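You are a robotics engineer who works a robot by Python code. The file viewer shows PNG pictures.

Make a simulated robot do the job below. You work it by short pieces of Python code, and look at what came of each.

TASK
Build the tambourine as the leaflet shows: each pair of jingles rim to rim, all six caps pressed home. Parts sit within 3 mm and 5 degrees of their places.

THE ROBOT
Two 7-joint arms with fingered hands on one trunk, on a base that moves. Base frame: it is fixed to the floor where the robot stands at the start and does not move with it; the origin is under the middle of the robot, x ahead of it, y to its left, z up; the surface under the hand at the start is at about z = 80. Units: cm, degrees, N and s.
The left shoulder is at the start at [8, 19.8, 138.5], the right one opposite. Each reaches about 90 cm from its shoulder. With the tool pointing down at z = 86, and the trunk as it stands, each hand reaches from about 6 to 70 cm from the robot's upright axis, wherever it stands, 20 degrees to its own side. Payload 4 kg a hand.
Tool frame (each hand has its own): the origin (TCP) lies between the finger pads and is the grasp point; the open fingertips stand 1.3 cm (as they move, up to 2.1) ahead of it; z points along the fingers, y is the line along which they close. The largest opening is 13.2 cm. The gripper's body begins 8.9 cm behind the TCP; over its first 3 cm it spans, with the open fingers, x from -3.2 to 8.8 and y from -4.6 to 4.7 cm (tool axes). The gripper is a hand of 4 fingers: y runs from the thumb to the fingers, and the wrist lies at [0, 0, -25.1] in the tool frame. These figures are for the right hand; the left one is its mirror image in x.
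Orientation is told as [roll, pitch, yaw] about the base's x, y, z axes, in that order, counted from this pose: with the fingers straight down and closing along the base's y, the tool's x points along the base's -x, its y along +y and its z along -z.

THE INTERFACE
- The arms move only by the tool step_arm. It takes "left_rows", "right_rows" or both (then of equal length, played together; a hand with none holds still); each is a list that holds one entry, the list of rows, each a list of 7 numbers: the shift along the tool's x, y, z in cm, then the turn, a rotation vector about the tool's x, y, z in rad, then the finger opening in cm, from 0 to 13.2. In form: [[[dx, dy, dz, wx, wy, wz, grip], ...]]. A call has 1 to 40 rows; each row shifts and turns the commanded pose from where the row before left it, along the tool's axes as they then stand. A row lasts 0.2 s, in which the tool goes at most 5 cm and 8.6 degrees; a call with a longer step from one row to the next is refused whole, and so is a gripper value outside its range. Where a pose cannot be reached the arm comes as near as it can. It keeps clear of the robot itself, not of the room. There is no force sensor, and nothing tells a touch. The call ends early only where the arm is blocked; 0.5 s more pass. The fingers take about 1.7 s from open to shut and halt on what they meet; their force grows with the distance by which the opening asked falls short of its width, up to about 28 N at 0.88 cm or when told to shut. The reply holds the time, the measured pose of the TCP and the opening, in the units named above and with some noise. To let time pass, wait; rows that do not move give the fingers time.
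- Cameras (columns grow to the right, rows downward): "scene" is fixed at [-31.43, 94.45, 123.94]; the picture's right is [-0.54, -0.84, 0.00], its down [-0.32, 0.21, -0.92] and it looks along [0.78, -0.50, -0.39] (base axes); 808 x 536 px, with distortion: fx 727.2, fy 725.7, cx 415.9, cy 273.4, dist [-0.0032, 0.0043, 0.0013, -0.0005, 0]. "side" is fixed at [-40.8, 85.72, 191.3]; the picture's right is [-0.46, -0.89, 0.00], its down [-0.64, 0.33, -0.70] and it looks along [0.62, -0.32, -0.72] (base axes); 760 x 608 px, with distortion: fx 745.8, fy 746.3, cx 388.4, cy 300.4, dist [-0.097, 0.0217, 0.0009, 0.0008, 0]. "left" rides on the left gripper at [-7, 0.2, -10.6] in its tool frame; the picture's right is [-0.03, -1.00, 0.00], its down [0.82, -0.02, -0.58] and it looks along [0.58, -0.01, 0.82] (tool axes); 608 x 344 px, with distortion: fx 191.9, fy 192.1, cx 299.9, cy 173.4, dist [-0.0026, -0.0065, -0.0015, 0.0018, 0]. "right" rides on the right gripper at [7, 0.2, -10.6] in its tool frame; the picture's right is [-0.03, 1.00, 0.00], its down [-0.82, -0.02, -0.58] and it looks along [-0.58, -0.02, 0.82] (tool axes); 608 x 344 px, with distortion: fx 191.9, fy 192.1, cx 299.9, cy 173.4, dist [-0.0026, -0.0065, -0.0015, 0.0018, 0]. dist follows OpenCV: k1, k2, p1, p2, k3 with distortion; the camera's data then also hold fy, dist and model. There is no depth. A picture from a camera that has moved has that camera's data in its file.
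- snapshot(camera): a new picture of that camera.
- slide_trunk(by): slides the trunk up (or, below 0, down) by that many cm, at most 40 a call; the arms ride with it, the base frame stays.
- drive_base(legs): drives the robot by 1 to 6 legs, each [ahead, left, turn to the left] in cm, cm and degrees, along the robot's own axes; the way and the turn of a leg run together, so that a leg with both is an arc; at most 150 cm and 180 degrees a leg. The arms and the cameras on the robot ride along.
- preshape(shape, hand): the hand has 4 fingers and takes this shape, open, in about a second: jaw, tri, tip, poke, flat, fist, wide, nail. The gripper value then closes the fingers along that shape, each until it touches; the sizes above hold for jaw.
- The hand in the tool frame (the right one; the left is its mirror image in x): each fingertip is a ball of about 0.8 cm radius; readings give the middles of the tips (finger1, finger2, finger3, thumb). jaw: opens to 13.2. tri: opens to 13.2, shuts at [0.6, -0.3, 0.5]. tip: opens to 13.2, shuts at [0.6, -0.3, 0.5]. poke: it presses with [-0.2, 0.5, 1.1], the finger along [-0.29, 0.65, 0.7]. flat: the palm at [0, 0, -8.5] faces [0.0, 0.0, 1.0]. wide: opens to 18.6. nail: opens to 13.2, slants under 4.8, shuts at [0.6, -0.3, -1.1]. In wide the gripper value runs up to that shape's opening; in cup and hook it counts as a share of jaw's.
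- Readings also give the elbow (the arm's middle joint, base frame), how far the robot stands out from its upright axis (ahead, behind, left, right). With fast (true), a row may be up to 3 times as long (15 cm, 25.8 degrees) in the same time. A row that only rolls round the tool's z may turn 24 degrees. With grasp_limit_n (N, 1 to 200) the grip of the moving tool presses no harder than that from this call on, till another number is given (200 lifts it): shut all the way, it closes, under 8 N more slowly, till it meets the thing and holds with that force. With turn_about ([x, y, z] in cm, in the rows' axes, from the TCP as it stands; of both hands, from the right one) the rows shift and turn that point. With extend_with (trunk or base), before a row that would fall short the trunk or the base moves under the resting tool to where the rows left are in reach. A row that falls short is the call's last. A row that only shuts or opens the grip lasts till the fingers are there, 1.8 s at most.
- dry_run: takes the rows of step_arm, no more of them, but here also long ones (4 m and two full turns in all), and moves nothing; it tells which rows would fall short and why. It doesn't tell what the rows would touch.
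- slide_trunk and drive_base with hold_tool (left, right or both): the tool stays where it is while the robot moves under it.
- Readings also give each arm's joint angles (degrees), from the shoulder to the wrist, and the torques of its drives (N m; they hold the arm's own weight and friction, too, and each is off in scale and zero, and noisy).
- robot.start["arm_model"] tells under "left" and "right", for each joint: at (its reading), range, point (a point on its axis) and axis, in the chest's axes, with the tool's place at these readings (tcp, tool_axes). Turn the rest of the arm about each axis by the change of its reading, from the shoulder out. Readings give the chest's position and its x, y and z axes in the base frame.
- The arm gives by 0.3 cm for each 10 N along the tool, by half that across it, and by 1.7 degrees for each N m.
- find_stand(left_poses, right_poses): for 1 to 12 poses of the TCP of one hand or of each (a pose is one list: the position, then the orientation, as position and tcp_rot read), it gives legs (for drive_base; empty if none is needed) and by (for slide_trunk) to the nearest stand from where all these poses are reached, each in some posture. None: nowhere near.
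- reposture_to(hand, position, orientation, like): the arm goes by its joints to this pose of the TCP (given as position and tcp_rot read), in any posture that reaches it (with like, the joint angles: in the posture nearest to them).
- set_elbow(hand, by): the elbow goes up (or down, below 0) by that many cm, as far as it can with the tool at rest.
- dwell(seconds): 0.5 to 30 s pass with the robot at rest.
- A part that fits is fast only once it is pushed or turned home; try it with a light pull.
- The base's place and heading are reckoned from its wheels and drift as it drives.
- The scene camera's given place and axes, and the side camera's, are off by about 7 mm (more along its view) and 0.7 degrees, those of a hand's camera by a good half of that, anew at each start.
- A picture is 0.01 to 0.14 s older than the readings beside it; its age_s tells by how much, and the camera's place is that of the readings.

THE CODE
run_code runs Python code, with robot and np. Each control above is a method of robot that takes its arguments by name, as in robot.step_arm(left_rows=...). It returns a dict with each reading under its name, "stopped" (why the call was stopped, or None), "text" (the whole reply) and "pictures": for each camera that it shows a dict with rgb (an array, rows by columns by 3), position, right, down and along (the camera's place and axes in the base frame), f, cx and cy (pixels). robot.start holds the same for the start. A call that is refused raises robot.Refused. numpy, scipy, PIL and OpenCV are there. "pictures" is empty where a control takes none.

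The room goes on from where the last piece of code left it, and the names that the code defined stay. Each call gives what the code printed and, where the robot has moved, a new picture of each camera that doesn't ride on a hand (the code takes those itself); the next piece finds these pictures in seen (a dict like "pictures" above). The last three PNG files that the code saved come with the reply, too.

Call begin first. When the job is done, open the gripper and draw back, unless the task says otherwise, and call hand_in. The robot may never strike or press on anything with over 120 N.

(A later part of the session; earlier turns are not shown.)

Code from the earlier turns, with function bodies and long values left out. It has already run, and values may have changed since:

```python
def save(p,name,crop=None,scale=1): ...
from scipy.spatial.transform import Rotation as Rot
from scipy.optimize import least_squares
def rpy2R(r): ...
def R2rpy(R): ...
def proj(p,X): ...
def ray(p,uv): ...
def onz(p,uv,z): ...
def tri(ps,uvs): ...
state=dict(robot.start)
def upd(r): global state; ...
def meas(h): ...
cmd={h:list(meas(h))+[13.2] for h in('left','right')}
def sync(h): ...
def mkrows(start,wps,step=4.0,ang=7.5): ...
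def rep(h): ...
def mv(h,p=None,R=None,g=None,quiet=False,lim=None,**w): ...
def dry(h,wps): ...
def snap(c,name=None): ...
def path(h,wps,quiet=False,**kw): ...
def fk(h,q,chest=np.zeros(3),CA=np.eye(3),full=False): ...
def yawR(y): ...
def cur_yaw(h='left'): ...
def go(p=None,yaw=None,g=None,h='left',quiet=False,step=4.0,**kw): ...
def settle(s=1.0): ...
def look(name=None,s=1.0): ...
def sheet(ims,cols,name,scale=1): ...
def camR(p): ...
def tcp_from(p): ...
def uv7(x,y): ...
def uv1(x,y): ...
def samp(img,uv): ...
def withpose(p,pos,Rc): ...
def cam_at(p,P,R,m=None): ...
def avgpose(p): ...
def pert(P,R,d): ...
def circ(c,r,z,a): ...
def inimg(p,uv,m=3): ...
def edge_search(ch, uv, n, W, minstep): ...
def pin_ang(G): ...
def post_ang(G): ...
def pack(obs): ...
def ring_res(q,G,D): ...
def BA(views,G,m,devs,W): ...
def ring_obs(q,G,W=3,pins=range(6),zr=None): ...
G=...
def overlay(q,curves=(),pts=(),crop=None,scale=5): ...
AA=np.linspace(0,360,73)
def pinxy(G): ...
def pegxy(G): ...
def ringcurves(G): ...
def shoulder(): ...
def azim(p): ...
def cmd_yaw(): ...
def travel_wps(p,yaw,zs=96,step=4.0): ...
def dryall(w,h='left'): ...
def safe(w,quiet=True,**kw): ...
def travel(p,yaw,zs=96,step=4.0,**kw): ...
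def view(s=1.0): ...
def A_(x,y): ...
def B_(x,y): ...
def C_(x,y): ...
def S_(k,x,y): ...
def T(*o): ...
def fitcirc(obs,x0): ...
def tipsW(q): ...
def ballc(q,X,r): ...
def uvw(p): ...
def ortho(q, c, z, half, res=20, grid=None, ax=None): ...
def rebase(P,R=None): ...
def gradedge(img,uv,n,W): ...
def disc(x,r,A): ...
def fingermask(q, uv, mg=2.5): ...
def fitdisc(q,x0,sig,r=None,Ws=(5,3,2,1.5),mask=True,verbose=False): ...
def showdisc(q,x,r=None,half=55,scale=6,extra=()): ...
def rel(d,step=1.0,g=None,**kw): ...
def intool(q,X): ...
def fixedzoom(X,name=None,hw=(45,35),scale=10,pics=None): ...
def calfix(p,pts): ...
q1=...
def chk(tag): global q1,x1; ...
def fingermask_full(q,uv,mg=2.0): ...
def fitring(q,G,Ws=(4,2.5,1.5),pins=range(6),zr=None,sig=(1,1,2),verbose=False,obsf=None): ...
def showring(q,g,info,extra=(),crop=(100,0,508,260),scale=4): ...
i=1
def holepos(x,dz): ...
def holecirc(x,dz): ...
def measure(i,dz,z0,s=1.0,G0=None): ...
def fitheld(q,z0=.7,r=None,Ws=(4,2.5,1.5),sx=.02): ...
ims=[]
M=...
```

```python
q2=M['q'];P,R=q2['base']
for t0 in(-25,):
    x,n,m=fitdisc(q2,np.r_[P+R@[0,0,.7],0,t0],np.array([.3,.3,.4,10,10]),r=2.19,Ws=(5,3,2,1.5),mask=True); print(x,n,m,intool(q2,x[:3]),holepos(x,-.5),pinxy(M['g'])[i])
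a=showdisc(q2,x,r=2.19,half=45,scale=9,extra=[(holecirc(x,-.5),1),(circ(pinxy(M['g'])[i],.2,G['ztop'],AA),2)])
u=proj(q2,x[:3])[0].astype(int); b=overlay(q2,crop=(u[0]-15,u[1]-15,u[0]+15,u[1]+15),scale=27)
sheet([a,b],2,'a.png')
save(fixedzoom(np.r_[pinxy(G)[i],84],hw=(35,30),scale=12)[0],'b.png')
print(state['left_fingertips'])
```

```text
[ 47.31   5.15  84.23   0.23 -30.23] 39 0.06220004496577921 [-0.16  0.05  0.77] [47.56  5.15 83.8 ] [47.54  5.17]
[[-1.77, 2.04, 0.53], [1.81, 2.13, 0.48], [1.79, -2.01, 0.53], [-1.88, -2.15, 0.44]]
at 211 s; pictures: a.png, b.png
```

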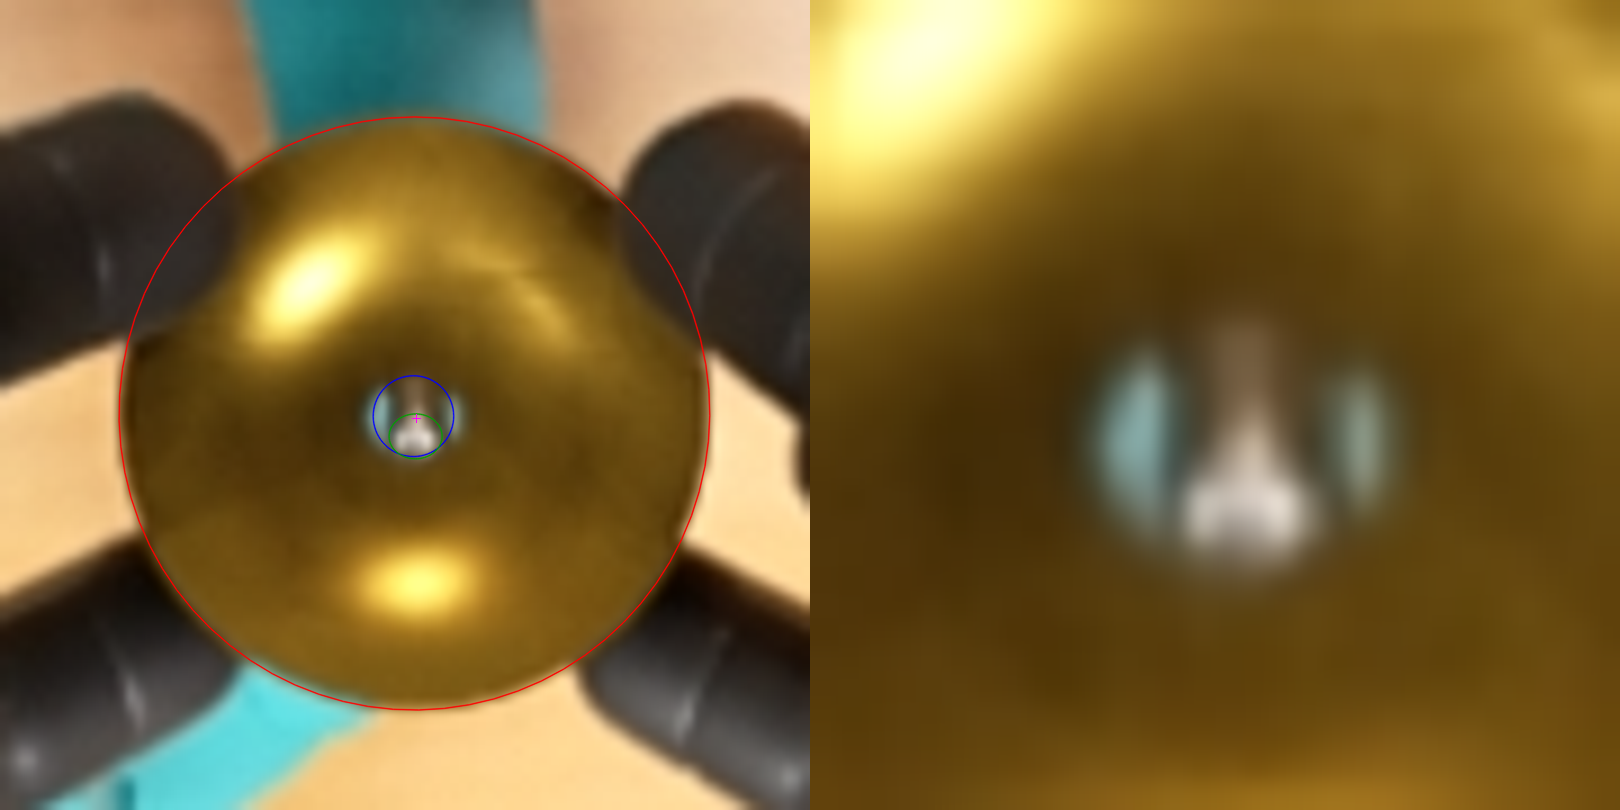

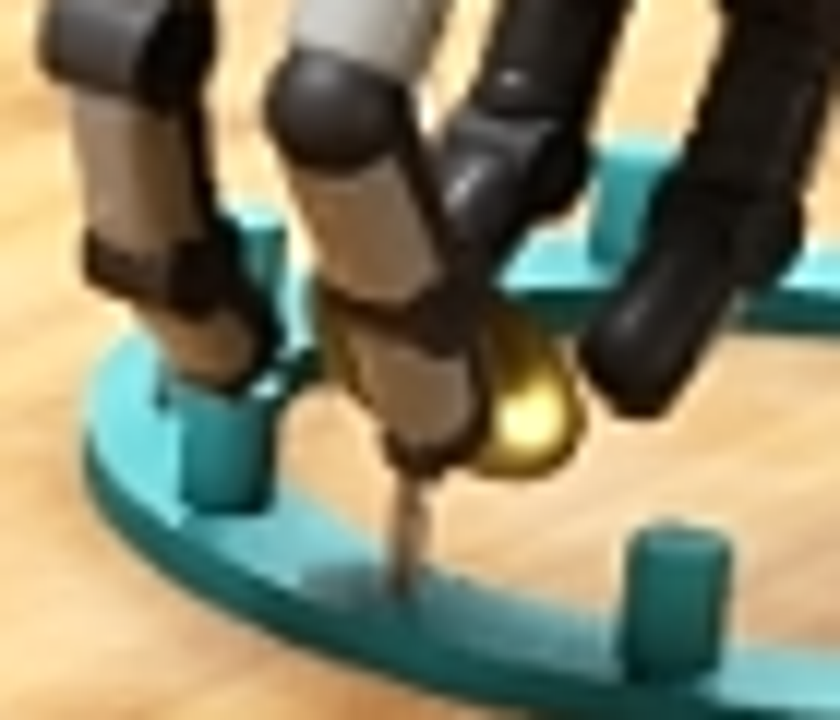

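```python
ims=[]
def chk2(x0,sig=(.3,.3,.5,10,10)):
    q=view(.7); q2,g,info=fitring(q,G,pins=[j for j in range(6) if j!=i])
    x,n,m=fitdisc(q2,x0,np.array(sig),r=2.19,Ws=(6,4,2,1.5)); print(state['left_grip_width'],x,n,round(m,2),intool(q2,x[:3]),'hole',holepos(x,-.5),pinxy(g)[i],info['x'])
    ims.append(showdisc(q2,x,r=2.19,half=50,scale=5,extra=[(holecirc(x,-.5),1),(circ(pinxy(g)[i],.2,G['ztop'],AA),2)])); return x
rel([0,0,-.4],.1); x=chk2(x-[0,0,.4,0,0])
sheet(ims,1,'a.png',scale=1.6)
save(fixedzoom(np.r_[pinxy(G)[i],84],hw=(35,30),scale=12)[0],'b.png')
```

```text
2.64 [ 47.36   5.15  84.23  -0.09 -34.49] 41 0.05 [-0.26  0.05  0.28] hole [47.64  5.15 83.82] [47.62  5.15] [ 0.02  0.02  0.1   0.05 -0.05  0.11]
at 213 s; pictures: scene, side, a.png, b.png
```

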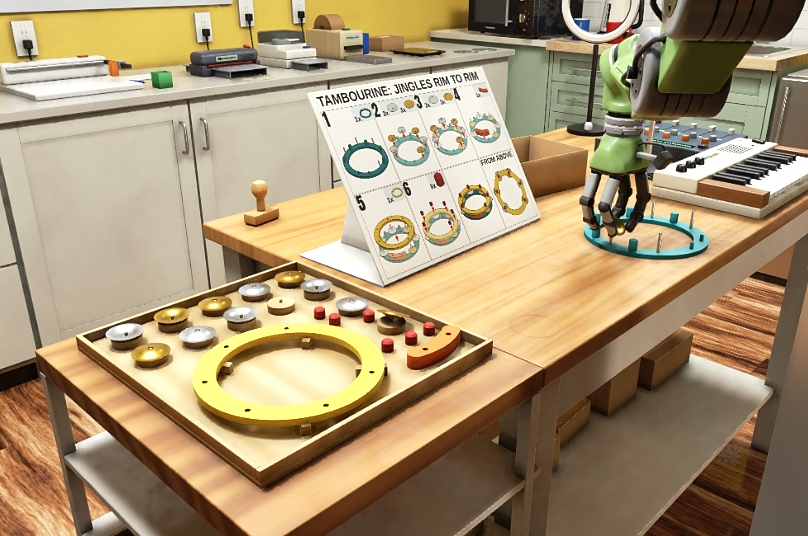

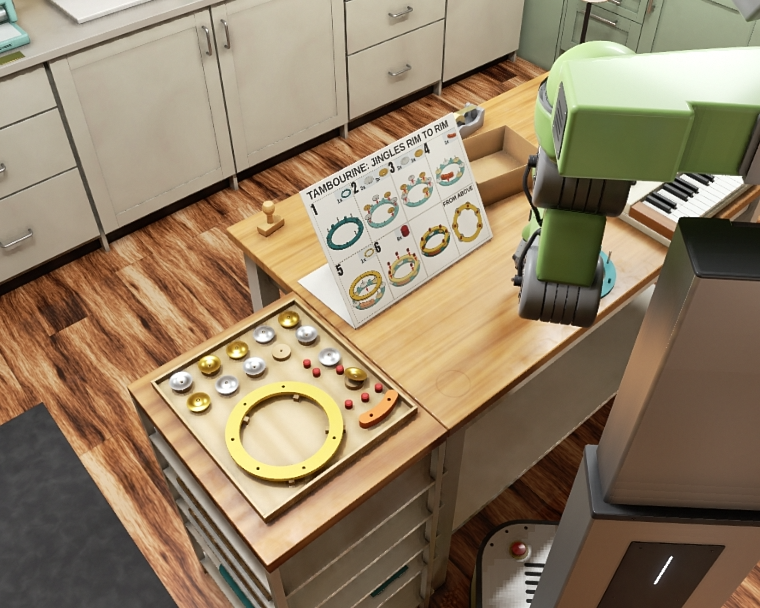

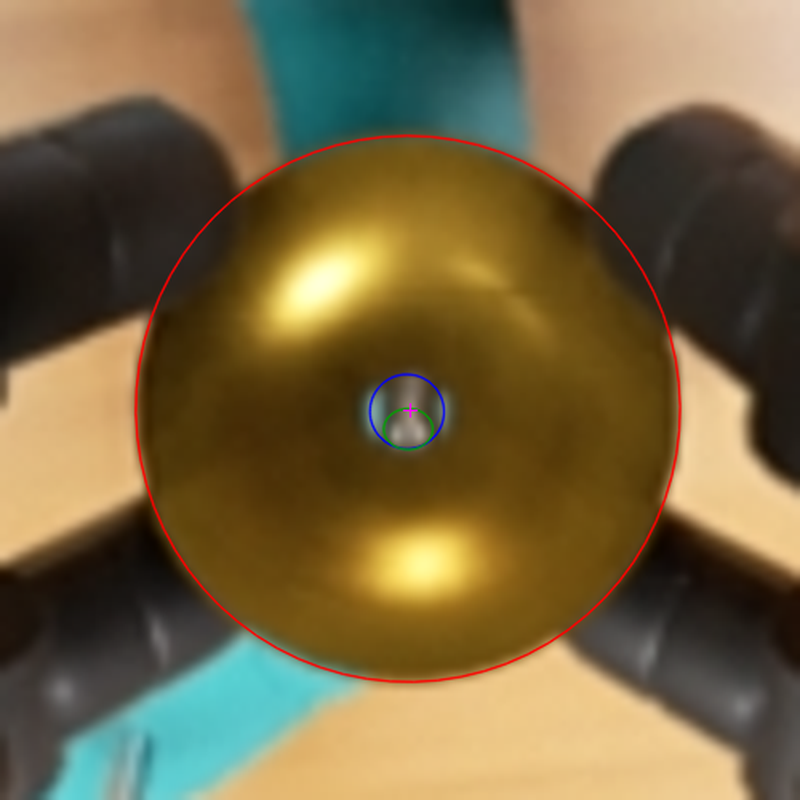

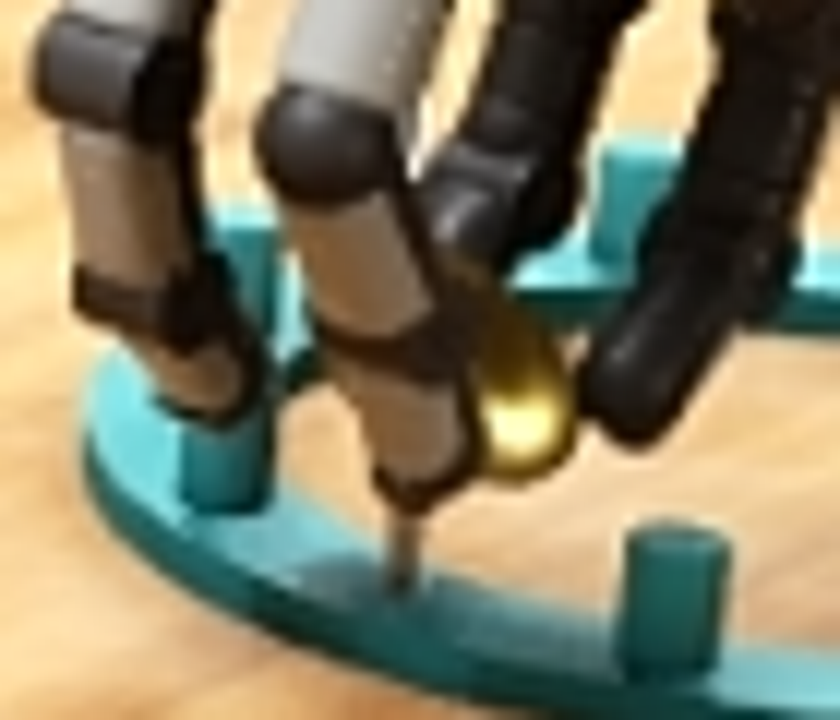

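```python
ims=[]
R=cmd['left'][1]
rel(R@np.array([-.55,0,0]),.12); x=chk2(x)
sheet(ims,1,'a.png',scale=1.6)
save(fixedzoom(np.r_[pinxy(G)[i],84],hw=(35,30),scale=12)[0],'b.png')
```

```text
2.64 [ 47.39   5.13  84.23  -1.65 -35.99] 49 0.05 [0.34 0.01 0.28] hole [47.68  5.12 83.82] [47.66  5.13] [ 0.08 -0.01  0.17  0.06  0.03  0.14]
at 215 s; pictures: scene, side, a.png, b.png
```

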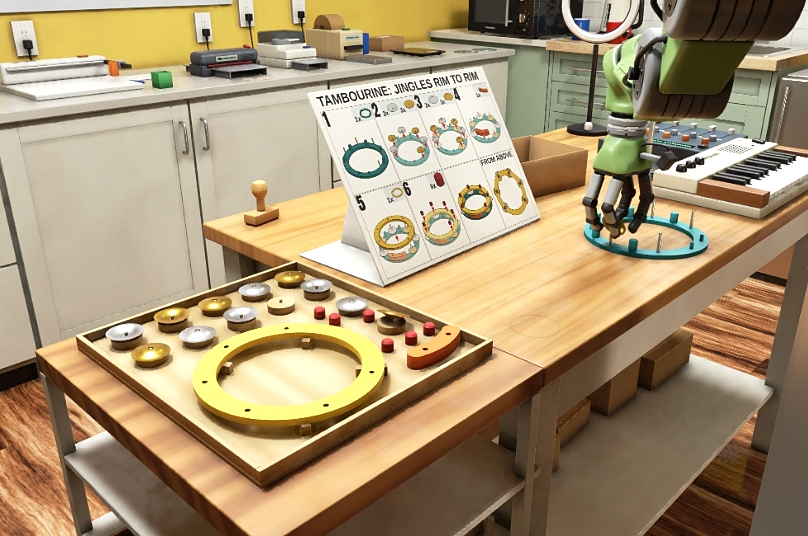

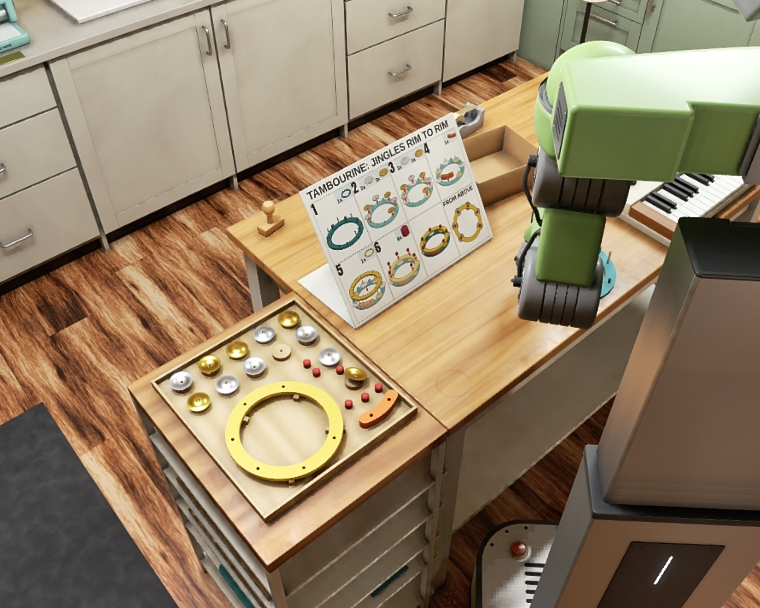

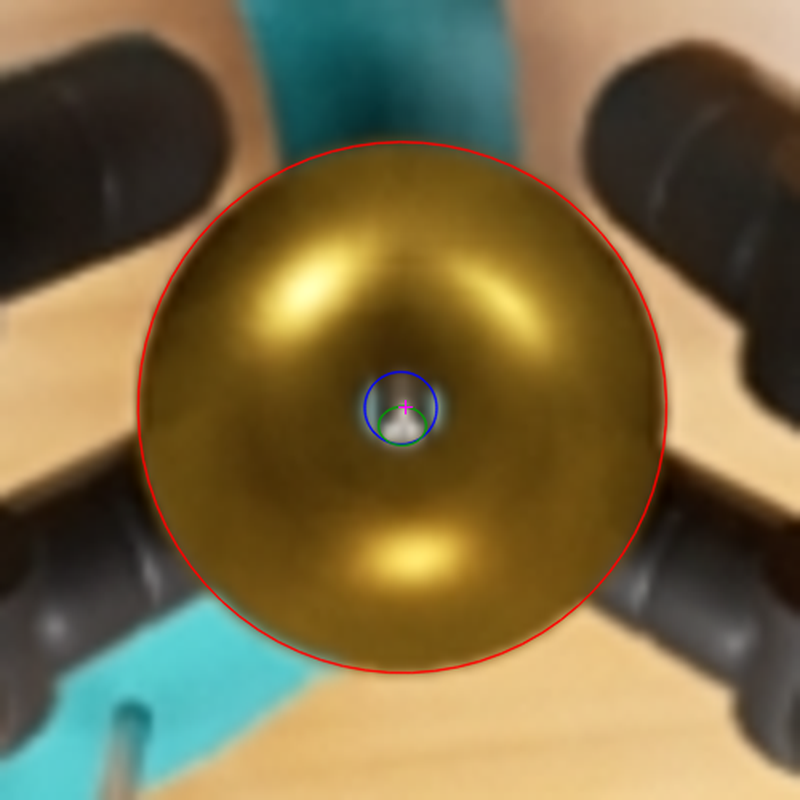

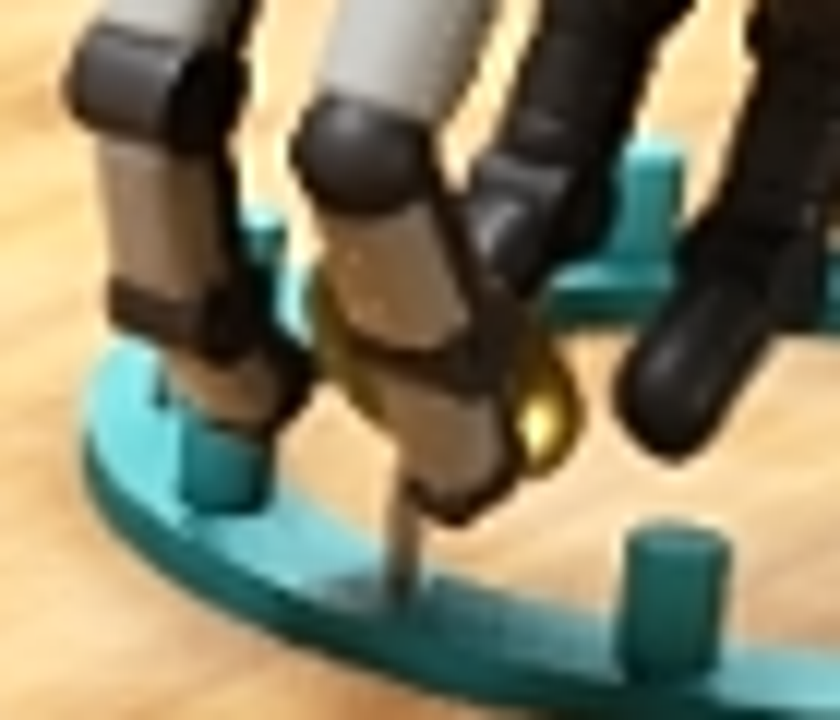

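```python
ims=[]
mv('left',g=4.4,quiet=True)
rel([0,0,2.9],.6)
rel(R@np.array([.6,0,0]),.3)
mv('left',g=1.2,quiet=True)
x=chk2(x)
print(state['left_position'])
rel([0,0,-1.3],.15); x=chk2(x*[1,1,1,1,.7],sig=(.3,.3,1,15,15)); print(state['left_position'])
sheet(ims,2,'a.png',scale=1.5)
save(fixedzoom(np.r_[pinxy(G)[i],84],hw=(35,30),scale=12)[0],'b.png')
```

```text
1.18 [ 47.42   5.13  84.16   2.95 -34.43] 48 0.05 [-0.31  0.01  3.27] hole [47.7   5.16 83.75] [47.66  5.17] [ 0.06  0.03  0.1   0.14 -0.08  0.08]
[47.65, 5.13, 87.36]
1.19 [ 47.34   5.19  84.15  -1.62 -27.81] 32 0.07 [-0.27 -0.04  2.04] hole [47.57  5.17 83.71] [47.5   5.18] [-0.04  0.04  0.44  0.07 -0.04  0.07]
[47.58, 5.08, 86.15]
at 223 s; pictures: scene, side, a.png, b.png
```

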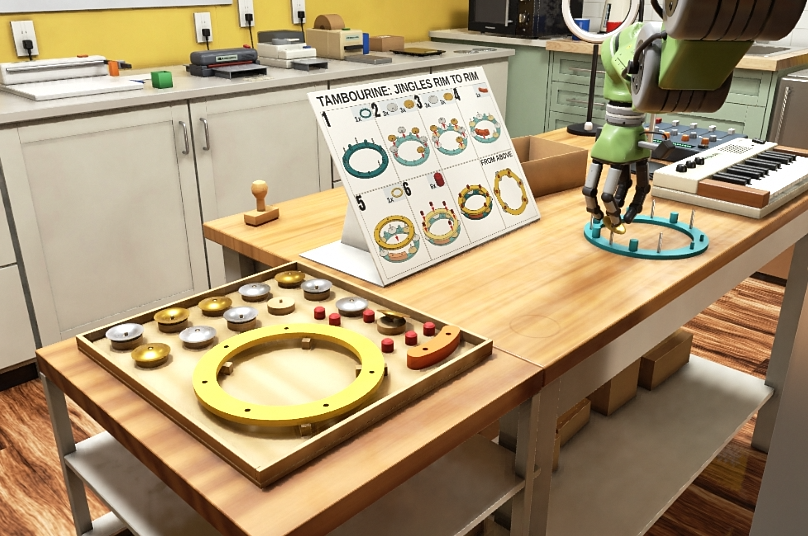

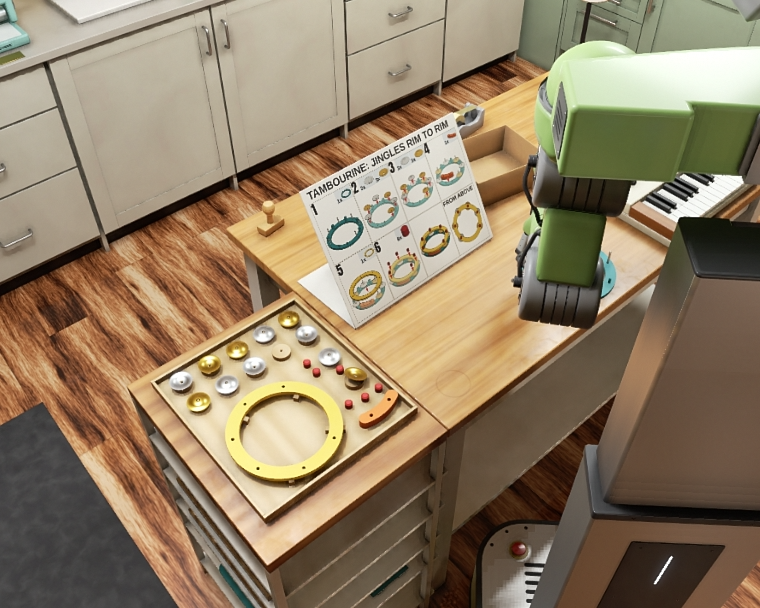

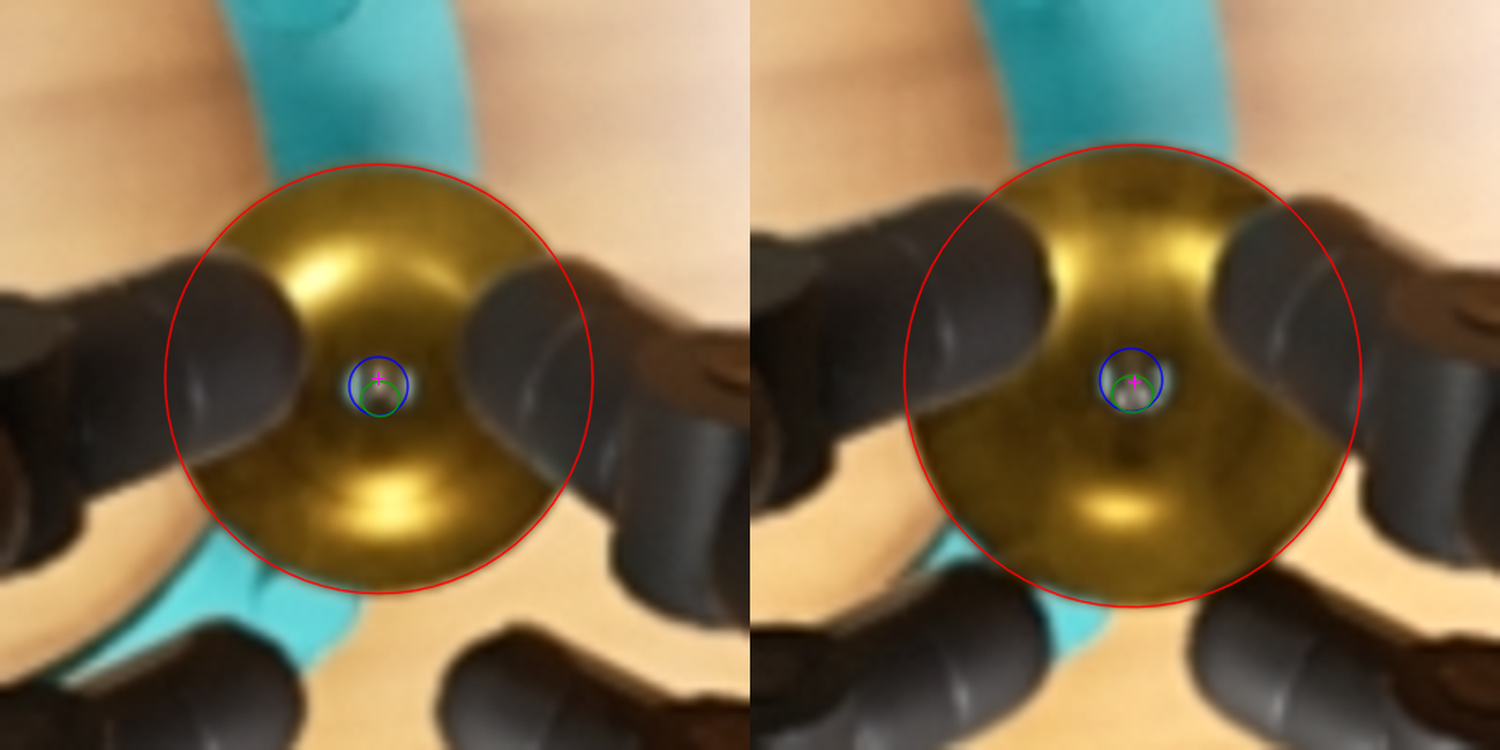

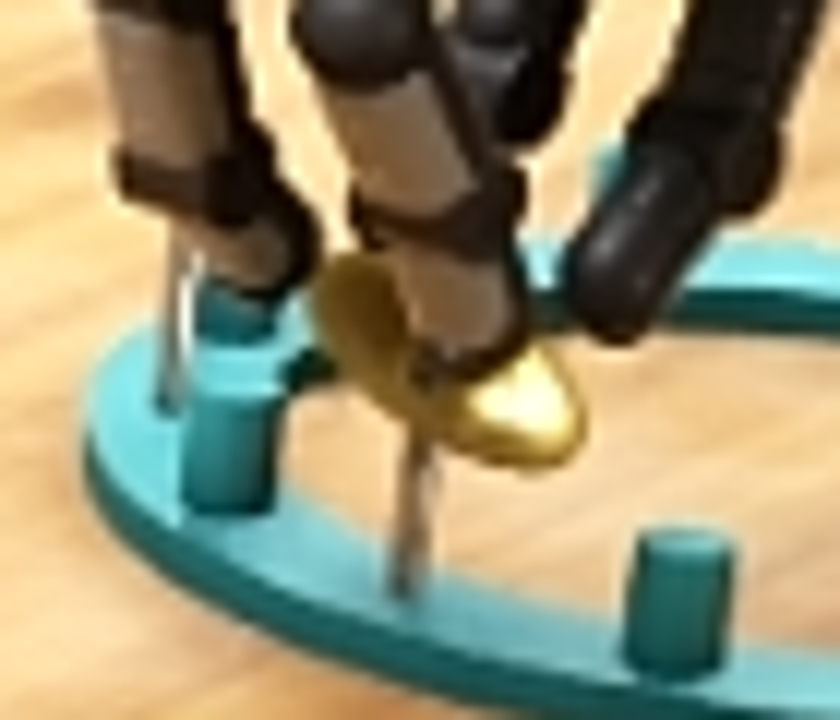

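```python
ims=[]
rel([0,0,.5],.25); mv('left',g=0.4,quiet=True)
rel(R@np.array([-.45,0,0]),.3)
for j in range(2):
    rel([0,0,-.6 if j==0 else -.45],.15); x=chk2(x*[1,1,1,1,.8],sig=(.3,.3,1,15,15)); print(state['left_position'])
sheet(ims,2,'a.png',scale=1.5)
save(fixedzoom(np.r_[pinxy(G)[i],84],hw=(35,30),scale=12)[0],'b.png')
```

```text
0.35 [ 47.43   5.24  84.57  -1.7  -21.85] 3 0.09 [ 0.28 -0.03  1.62] hole [47.61  5.22 84.11] [47.44  5.18] [-0.08  0.05  0.59  0.06  0.02  0.11]
[47.11, 5.09, 86.09]
numpy/_core/fromnumeric.py:3860: RuntimeWarning: Mean of empty slice.
  return _methods._mean(a, axis=axis, dtype=dtype,
numpy/_core/_methods.py:144: RuntimeWarning: invalid value encountered in scalar divide
  ret = ret.dtype.type(ret / rcount)
0.35 [ 47.43   5.24  84.57  -1.7  -17.48] 0 nan [ 0.14 -0.1   1.1 ] hole [47.58  5.22 84.1 ] [47.56  5.13] [0.03 0.   0.54 0.06 0.   0.12]
[47.27, 5.05, 85.63]
at 229 s; pictures: scene, side, a.png, b.png
```

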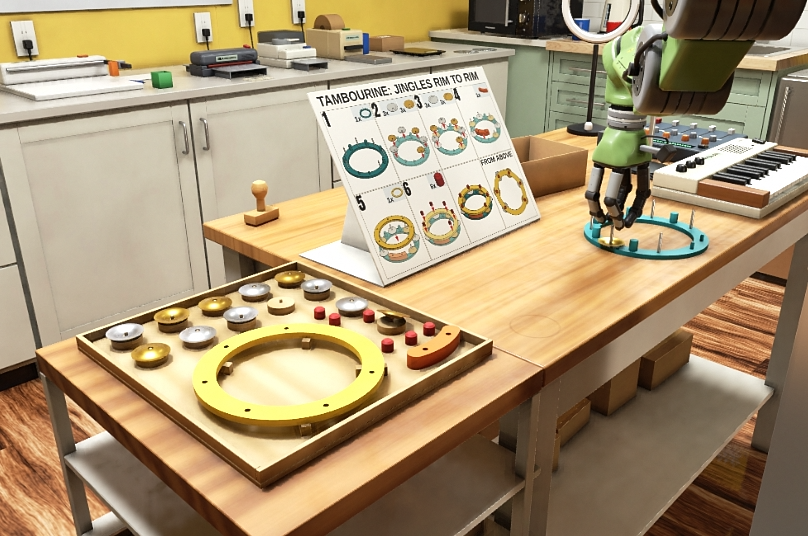

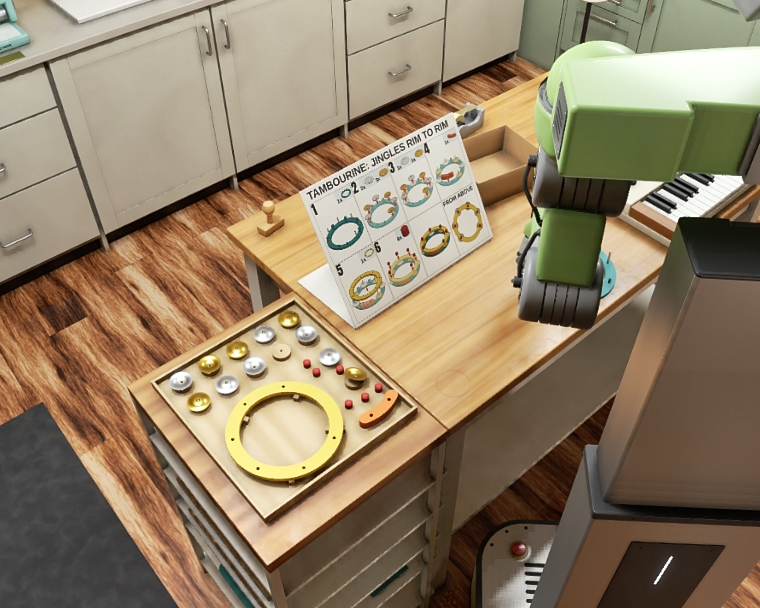

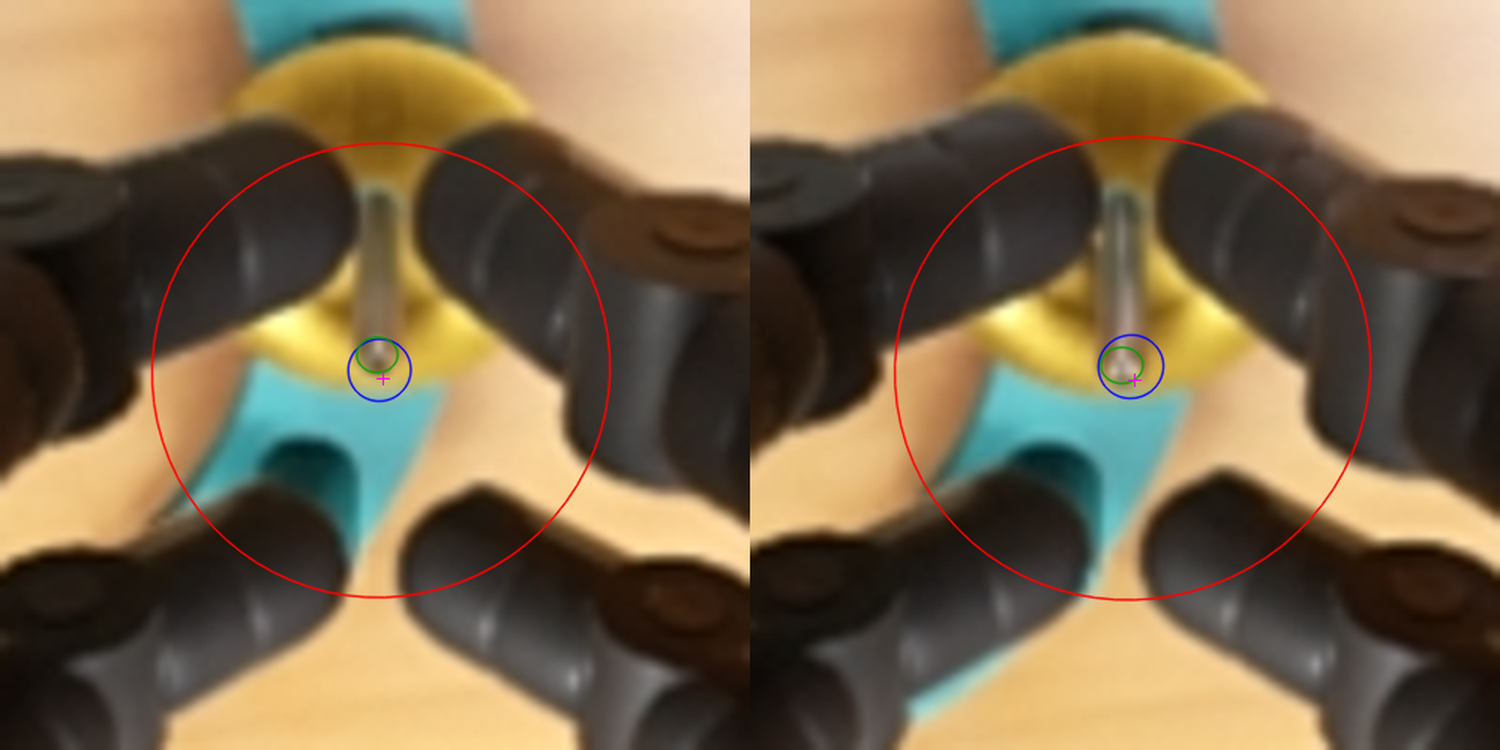

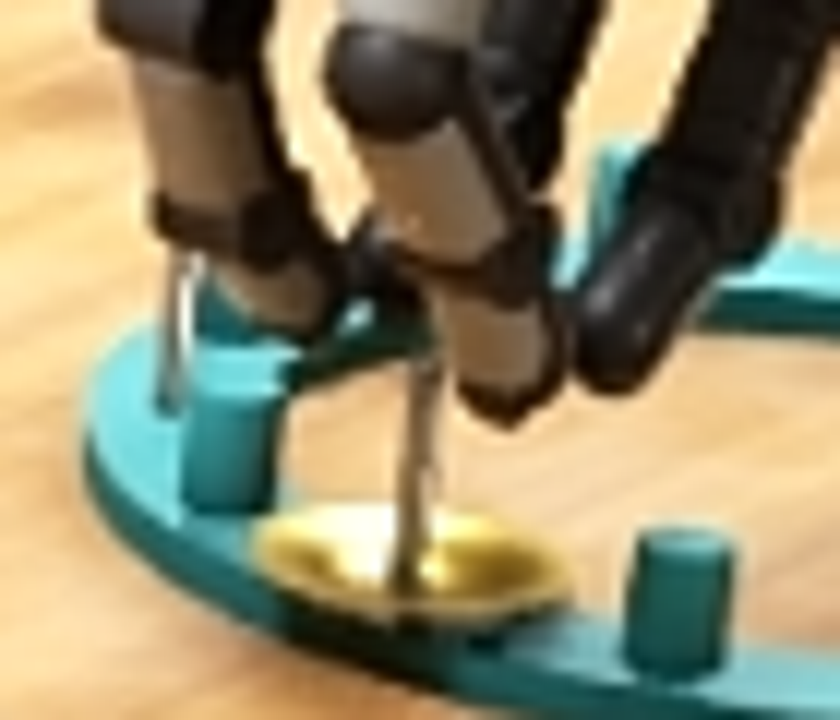

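```python
rel([0,0,2],1); mv('left',g=9,quiet=True)
vs=[]
pxy=pinxy(G)[1]
for y,back,z in[(-176,1,87),(-176,-4,86),(-100,1,87),(-260,1,87),(-340,0,87),(-176,5,86.5)]:
    xy=pxy+back*np.array([np.cos(np.radians(y)),np.sin(np.radians(y))])
    go([*xy,z],y,quiet=True); q=view(); q2,g,info=fitring(q,G,pins=[0,2,3,4,5],verbose=True); vs.append((q2,g))
G['a']=np.mean([g['a'] for q,g in vs]); G['c']=np.mean([g['c'] for q,g in vs],0)
def toG(q2,g,G):
    # move the camera so that ring g coincides with G
    Rz=Rot.from_euler('z',G['a']-g['a'],degrees=True).as_matrix(); c0=np.r_[g['c'],0]; c1=np.r_[G['c'],0]
    P,R=q2['base']; P=Rz@(P-c0)+c1; R=Rz@R; q=cam_at(q2,P,R); q['base']=(P,R); return q
vq=[toG(q,g,G) for q,g in vs]
def fitmulti(vq,y0,sig,Ws=(4,2.5,1.5)):
    y=np.array(y0,float); A=np.arange(0,360,4.)
    for W in Ws:
        ob=[]
        for q in vq:
            img=255*(q['rgb']/255.)**2.2
            uv=proj(q,disc(y[:5],y[5],A)); T_=proj(q,disc(y[:5],y[5],A+.5))-uv; T_/=np.linalg.norm(T_,axis=1,keepdims=True); n=np.stack([T_[:,1],-T_[:,0]],1)
            off,ok,b=gradedge(img,uv,n,W); e=uv+off[:,None]*n; ok&=fingermask(q,uv)&inimg(q,e); ob.append((q,A[ok],e[ok],n[ok]))
        def f(v):
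            a=np.concatenate([((proj(q,disc(v[:5],v[5],A_))-e)*n).sum(1)/.3 for q,A_,e,n in ob])
            return np.r_[np.sign(a)*np.sqrt(np.log1p(a*a)),(v-y0)/sig]
        y=least_squares(f,y).x
    return y
y=fitmulti(vq,np.r_[pinxy(G)[1],81.3,0,0,2.2],np.array([.3,.3,.5,5,5,.1])); print(np.round(y,3),pinxy(G)[1])
sheet([showdisc(q,y[:5],r=y[5],half=45,scale=6,extra=[(circ(pinxy(G)[1],.2,G['ztop'],AA),2),(holecirc(y[:5],-.5),1)]) for q in vq],3,'a.png')
def zoomat(q,X,half=15,scale=18,curves=()):
    u=proj(q,X)[0].astype(int); return overlay(q,curves,crop=(u[0]-half,u[1]-half,u[0]+half,u[1]+half),scale=scale)
sheet([zoomat(q,np.r_[pinxy(G)[1],82.6],half=30,scale=9) for q in vq],3,'b.png')
```

```text
ring [ 0.03  0.04  0.45  0.09 -0.01  0.1 ] sd [0.01 0.01 0.04 0.01 0.04 0.04] {'Riw': 46, 'pin': 23, 'Roo': 48, 'Rio': 22} 0.06
ring [-0.04  0.06  0.59  0.09 -0.07 -0.  ] sd [0.01 0.01 0.07 0.02 0.06 0.06] {'Riw': 40, 'pin': 18, 'Roo': 40, 'Rio': 7} 0.059
ring [-0.05  0.09  0.66  0.01 -0.04 -0.04] sd [0.01 0.01 0.05 0.01 0.06 0.07] {'Riw': 53, 'pin': 10, 'Roo': 40} 0.069
ring [-0.11  0.07  0.43 -0.01  0.08 -0.03] sd [0.01 0.01 0.09 0.02 0.05 0.05] {'Roo': 44, 'Row': 7, 'Riw': 57, 'Rio': 23, 'pin': 31} 0.079
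ring [-0.01  0.08  0.61  0.01  0.1   0.04] sd [0.01 0.01 0.07 0.01 0.05 0.05] {'Riw': 44, 'pin': 23, 'Roo': 52, 'Rio': 22} 0.09
ring [-0.09  0.06  0.43  0.11 -0.06  0.08] sd [0.01 0.01 0.04 0.01 0.04 0.05] {'Roo': 44, 'Row': 13, 'Riw': 33, 'Rio': 30, 'pin': 29} 0.068
[47.49  5.18 81.29  1.41  0.12  2.19] [47.49  5.2 ]
at 254 s; pictures: scene, side, a.png, b.png
```

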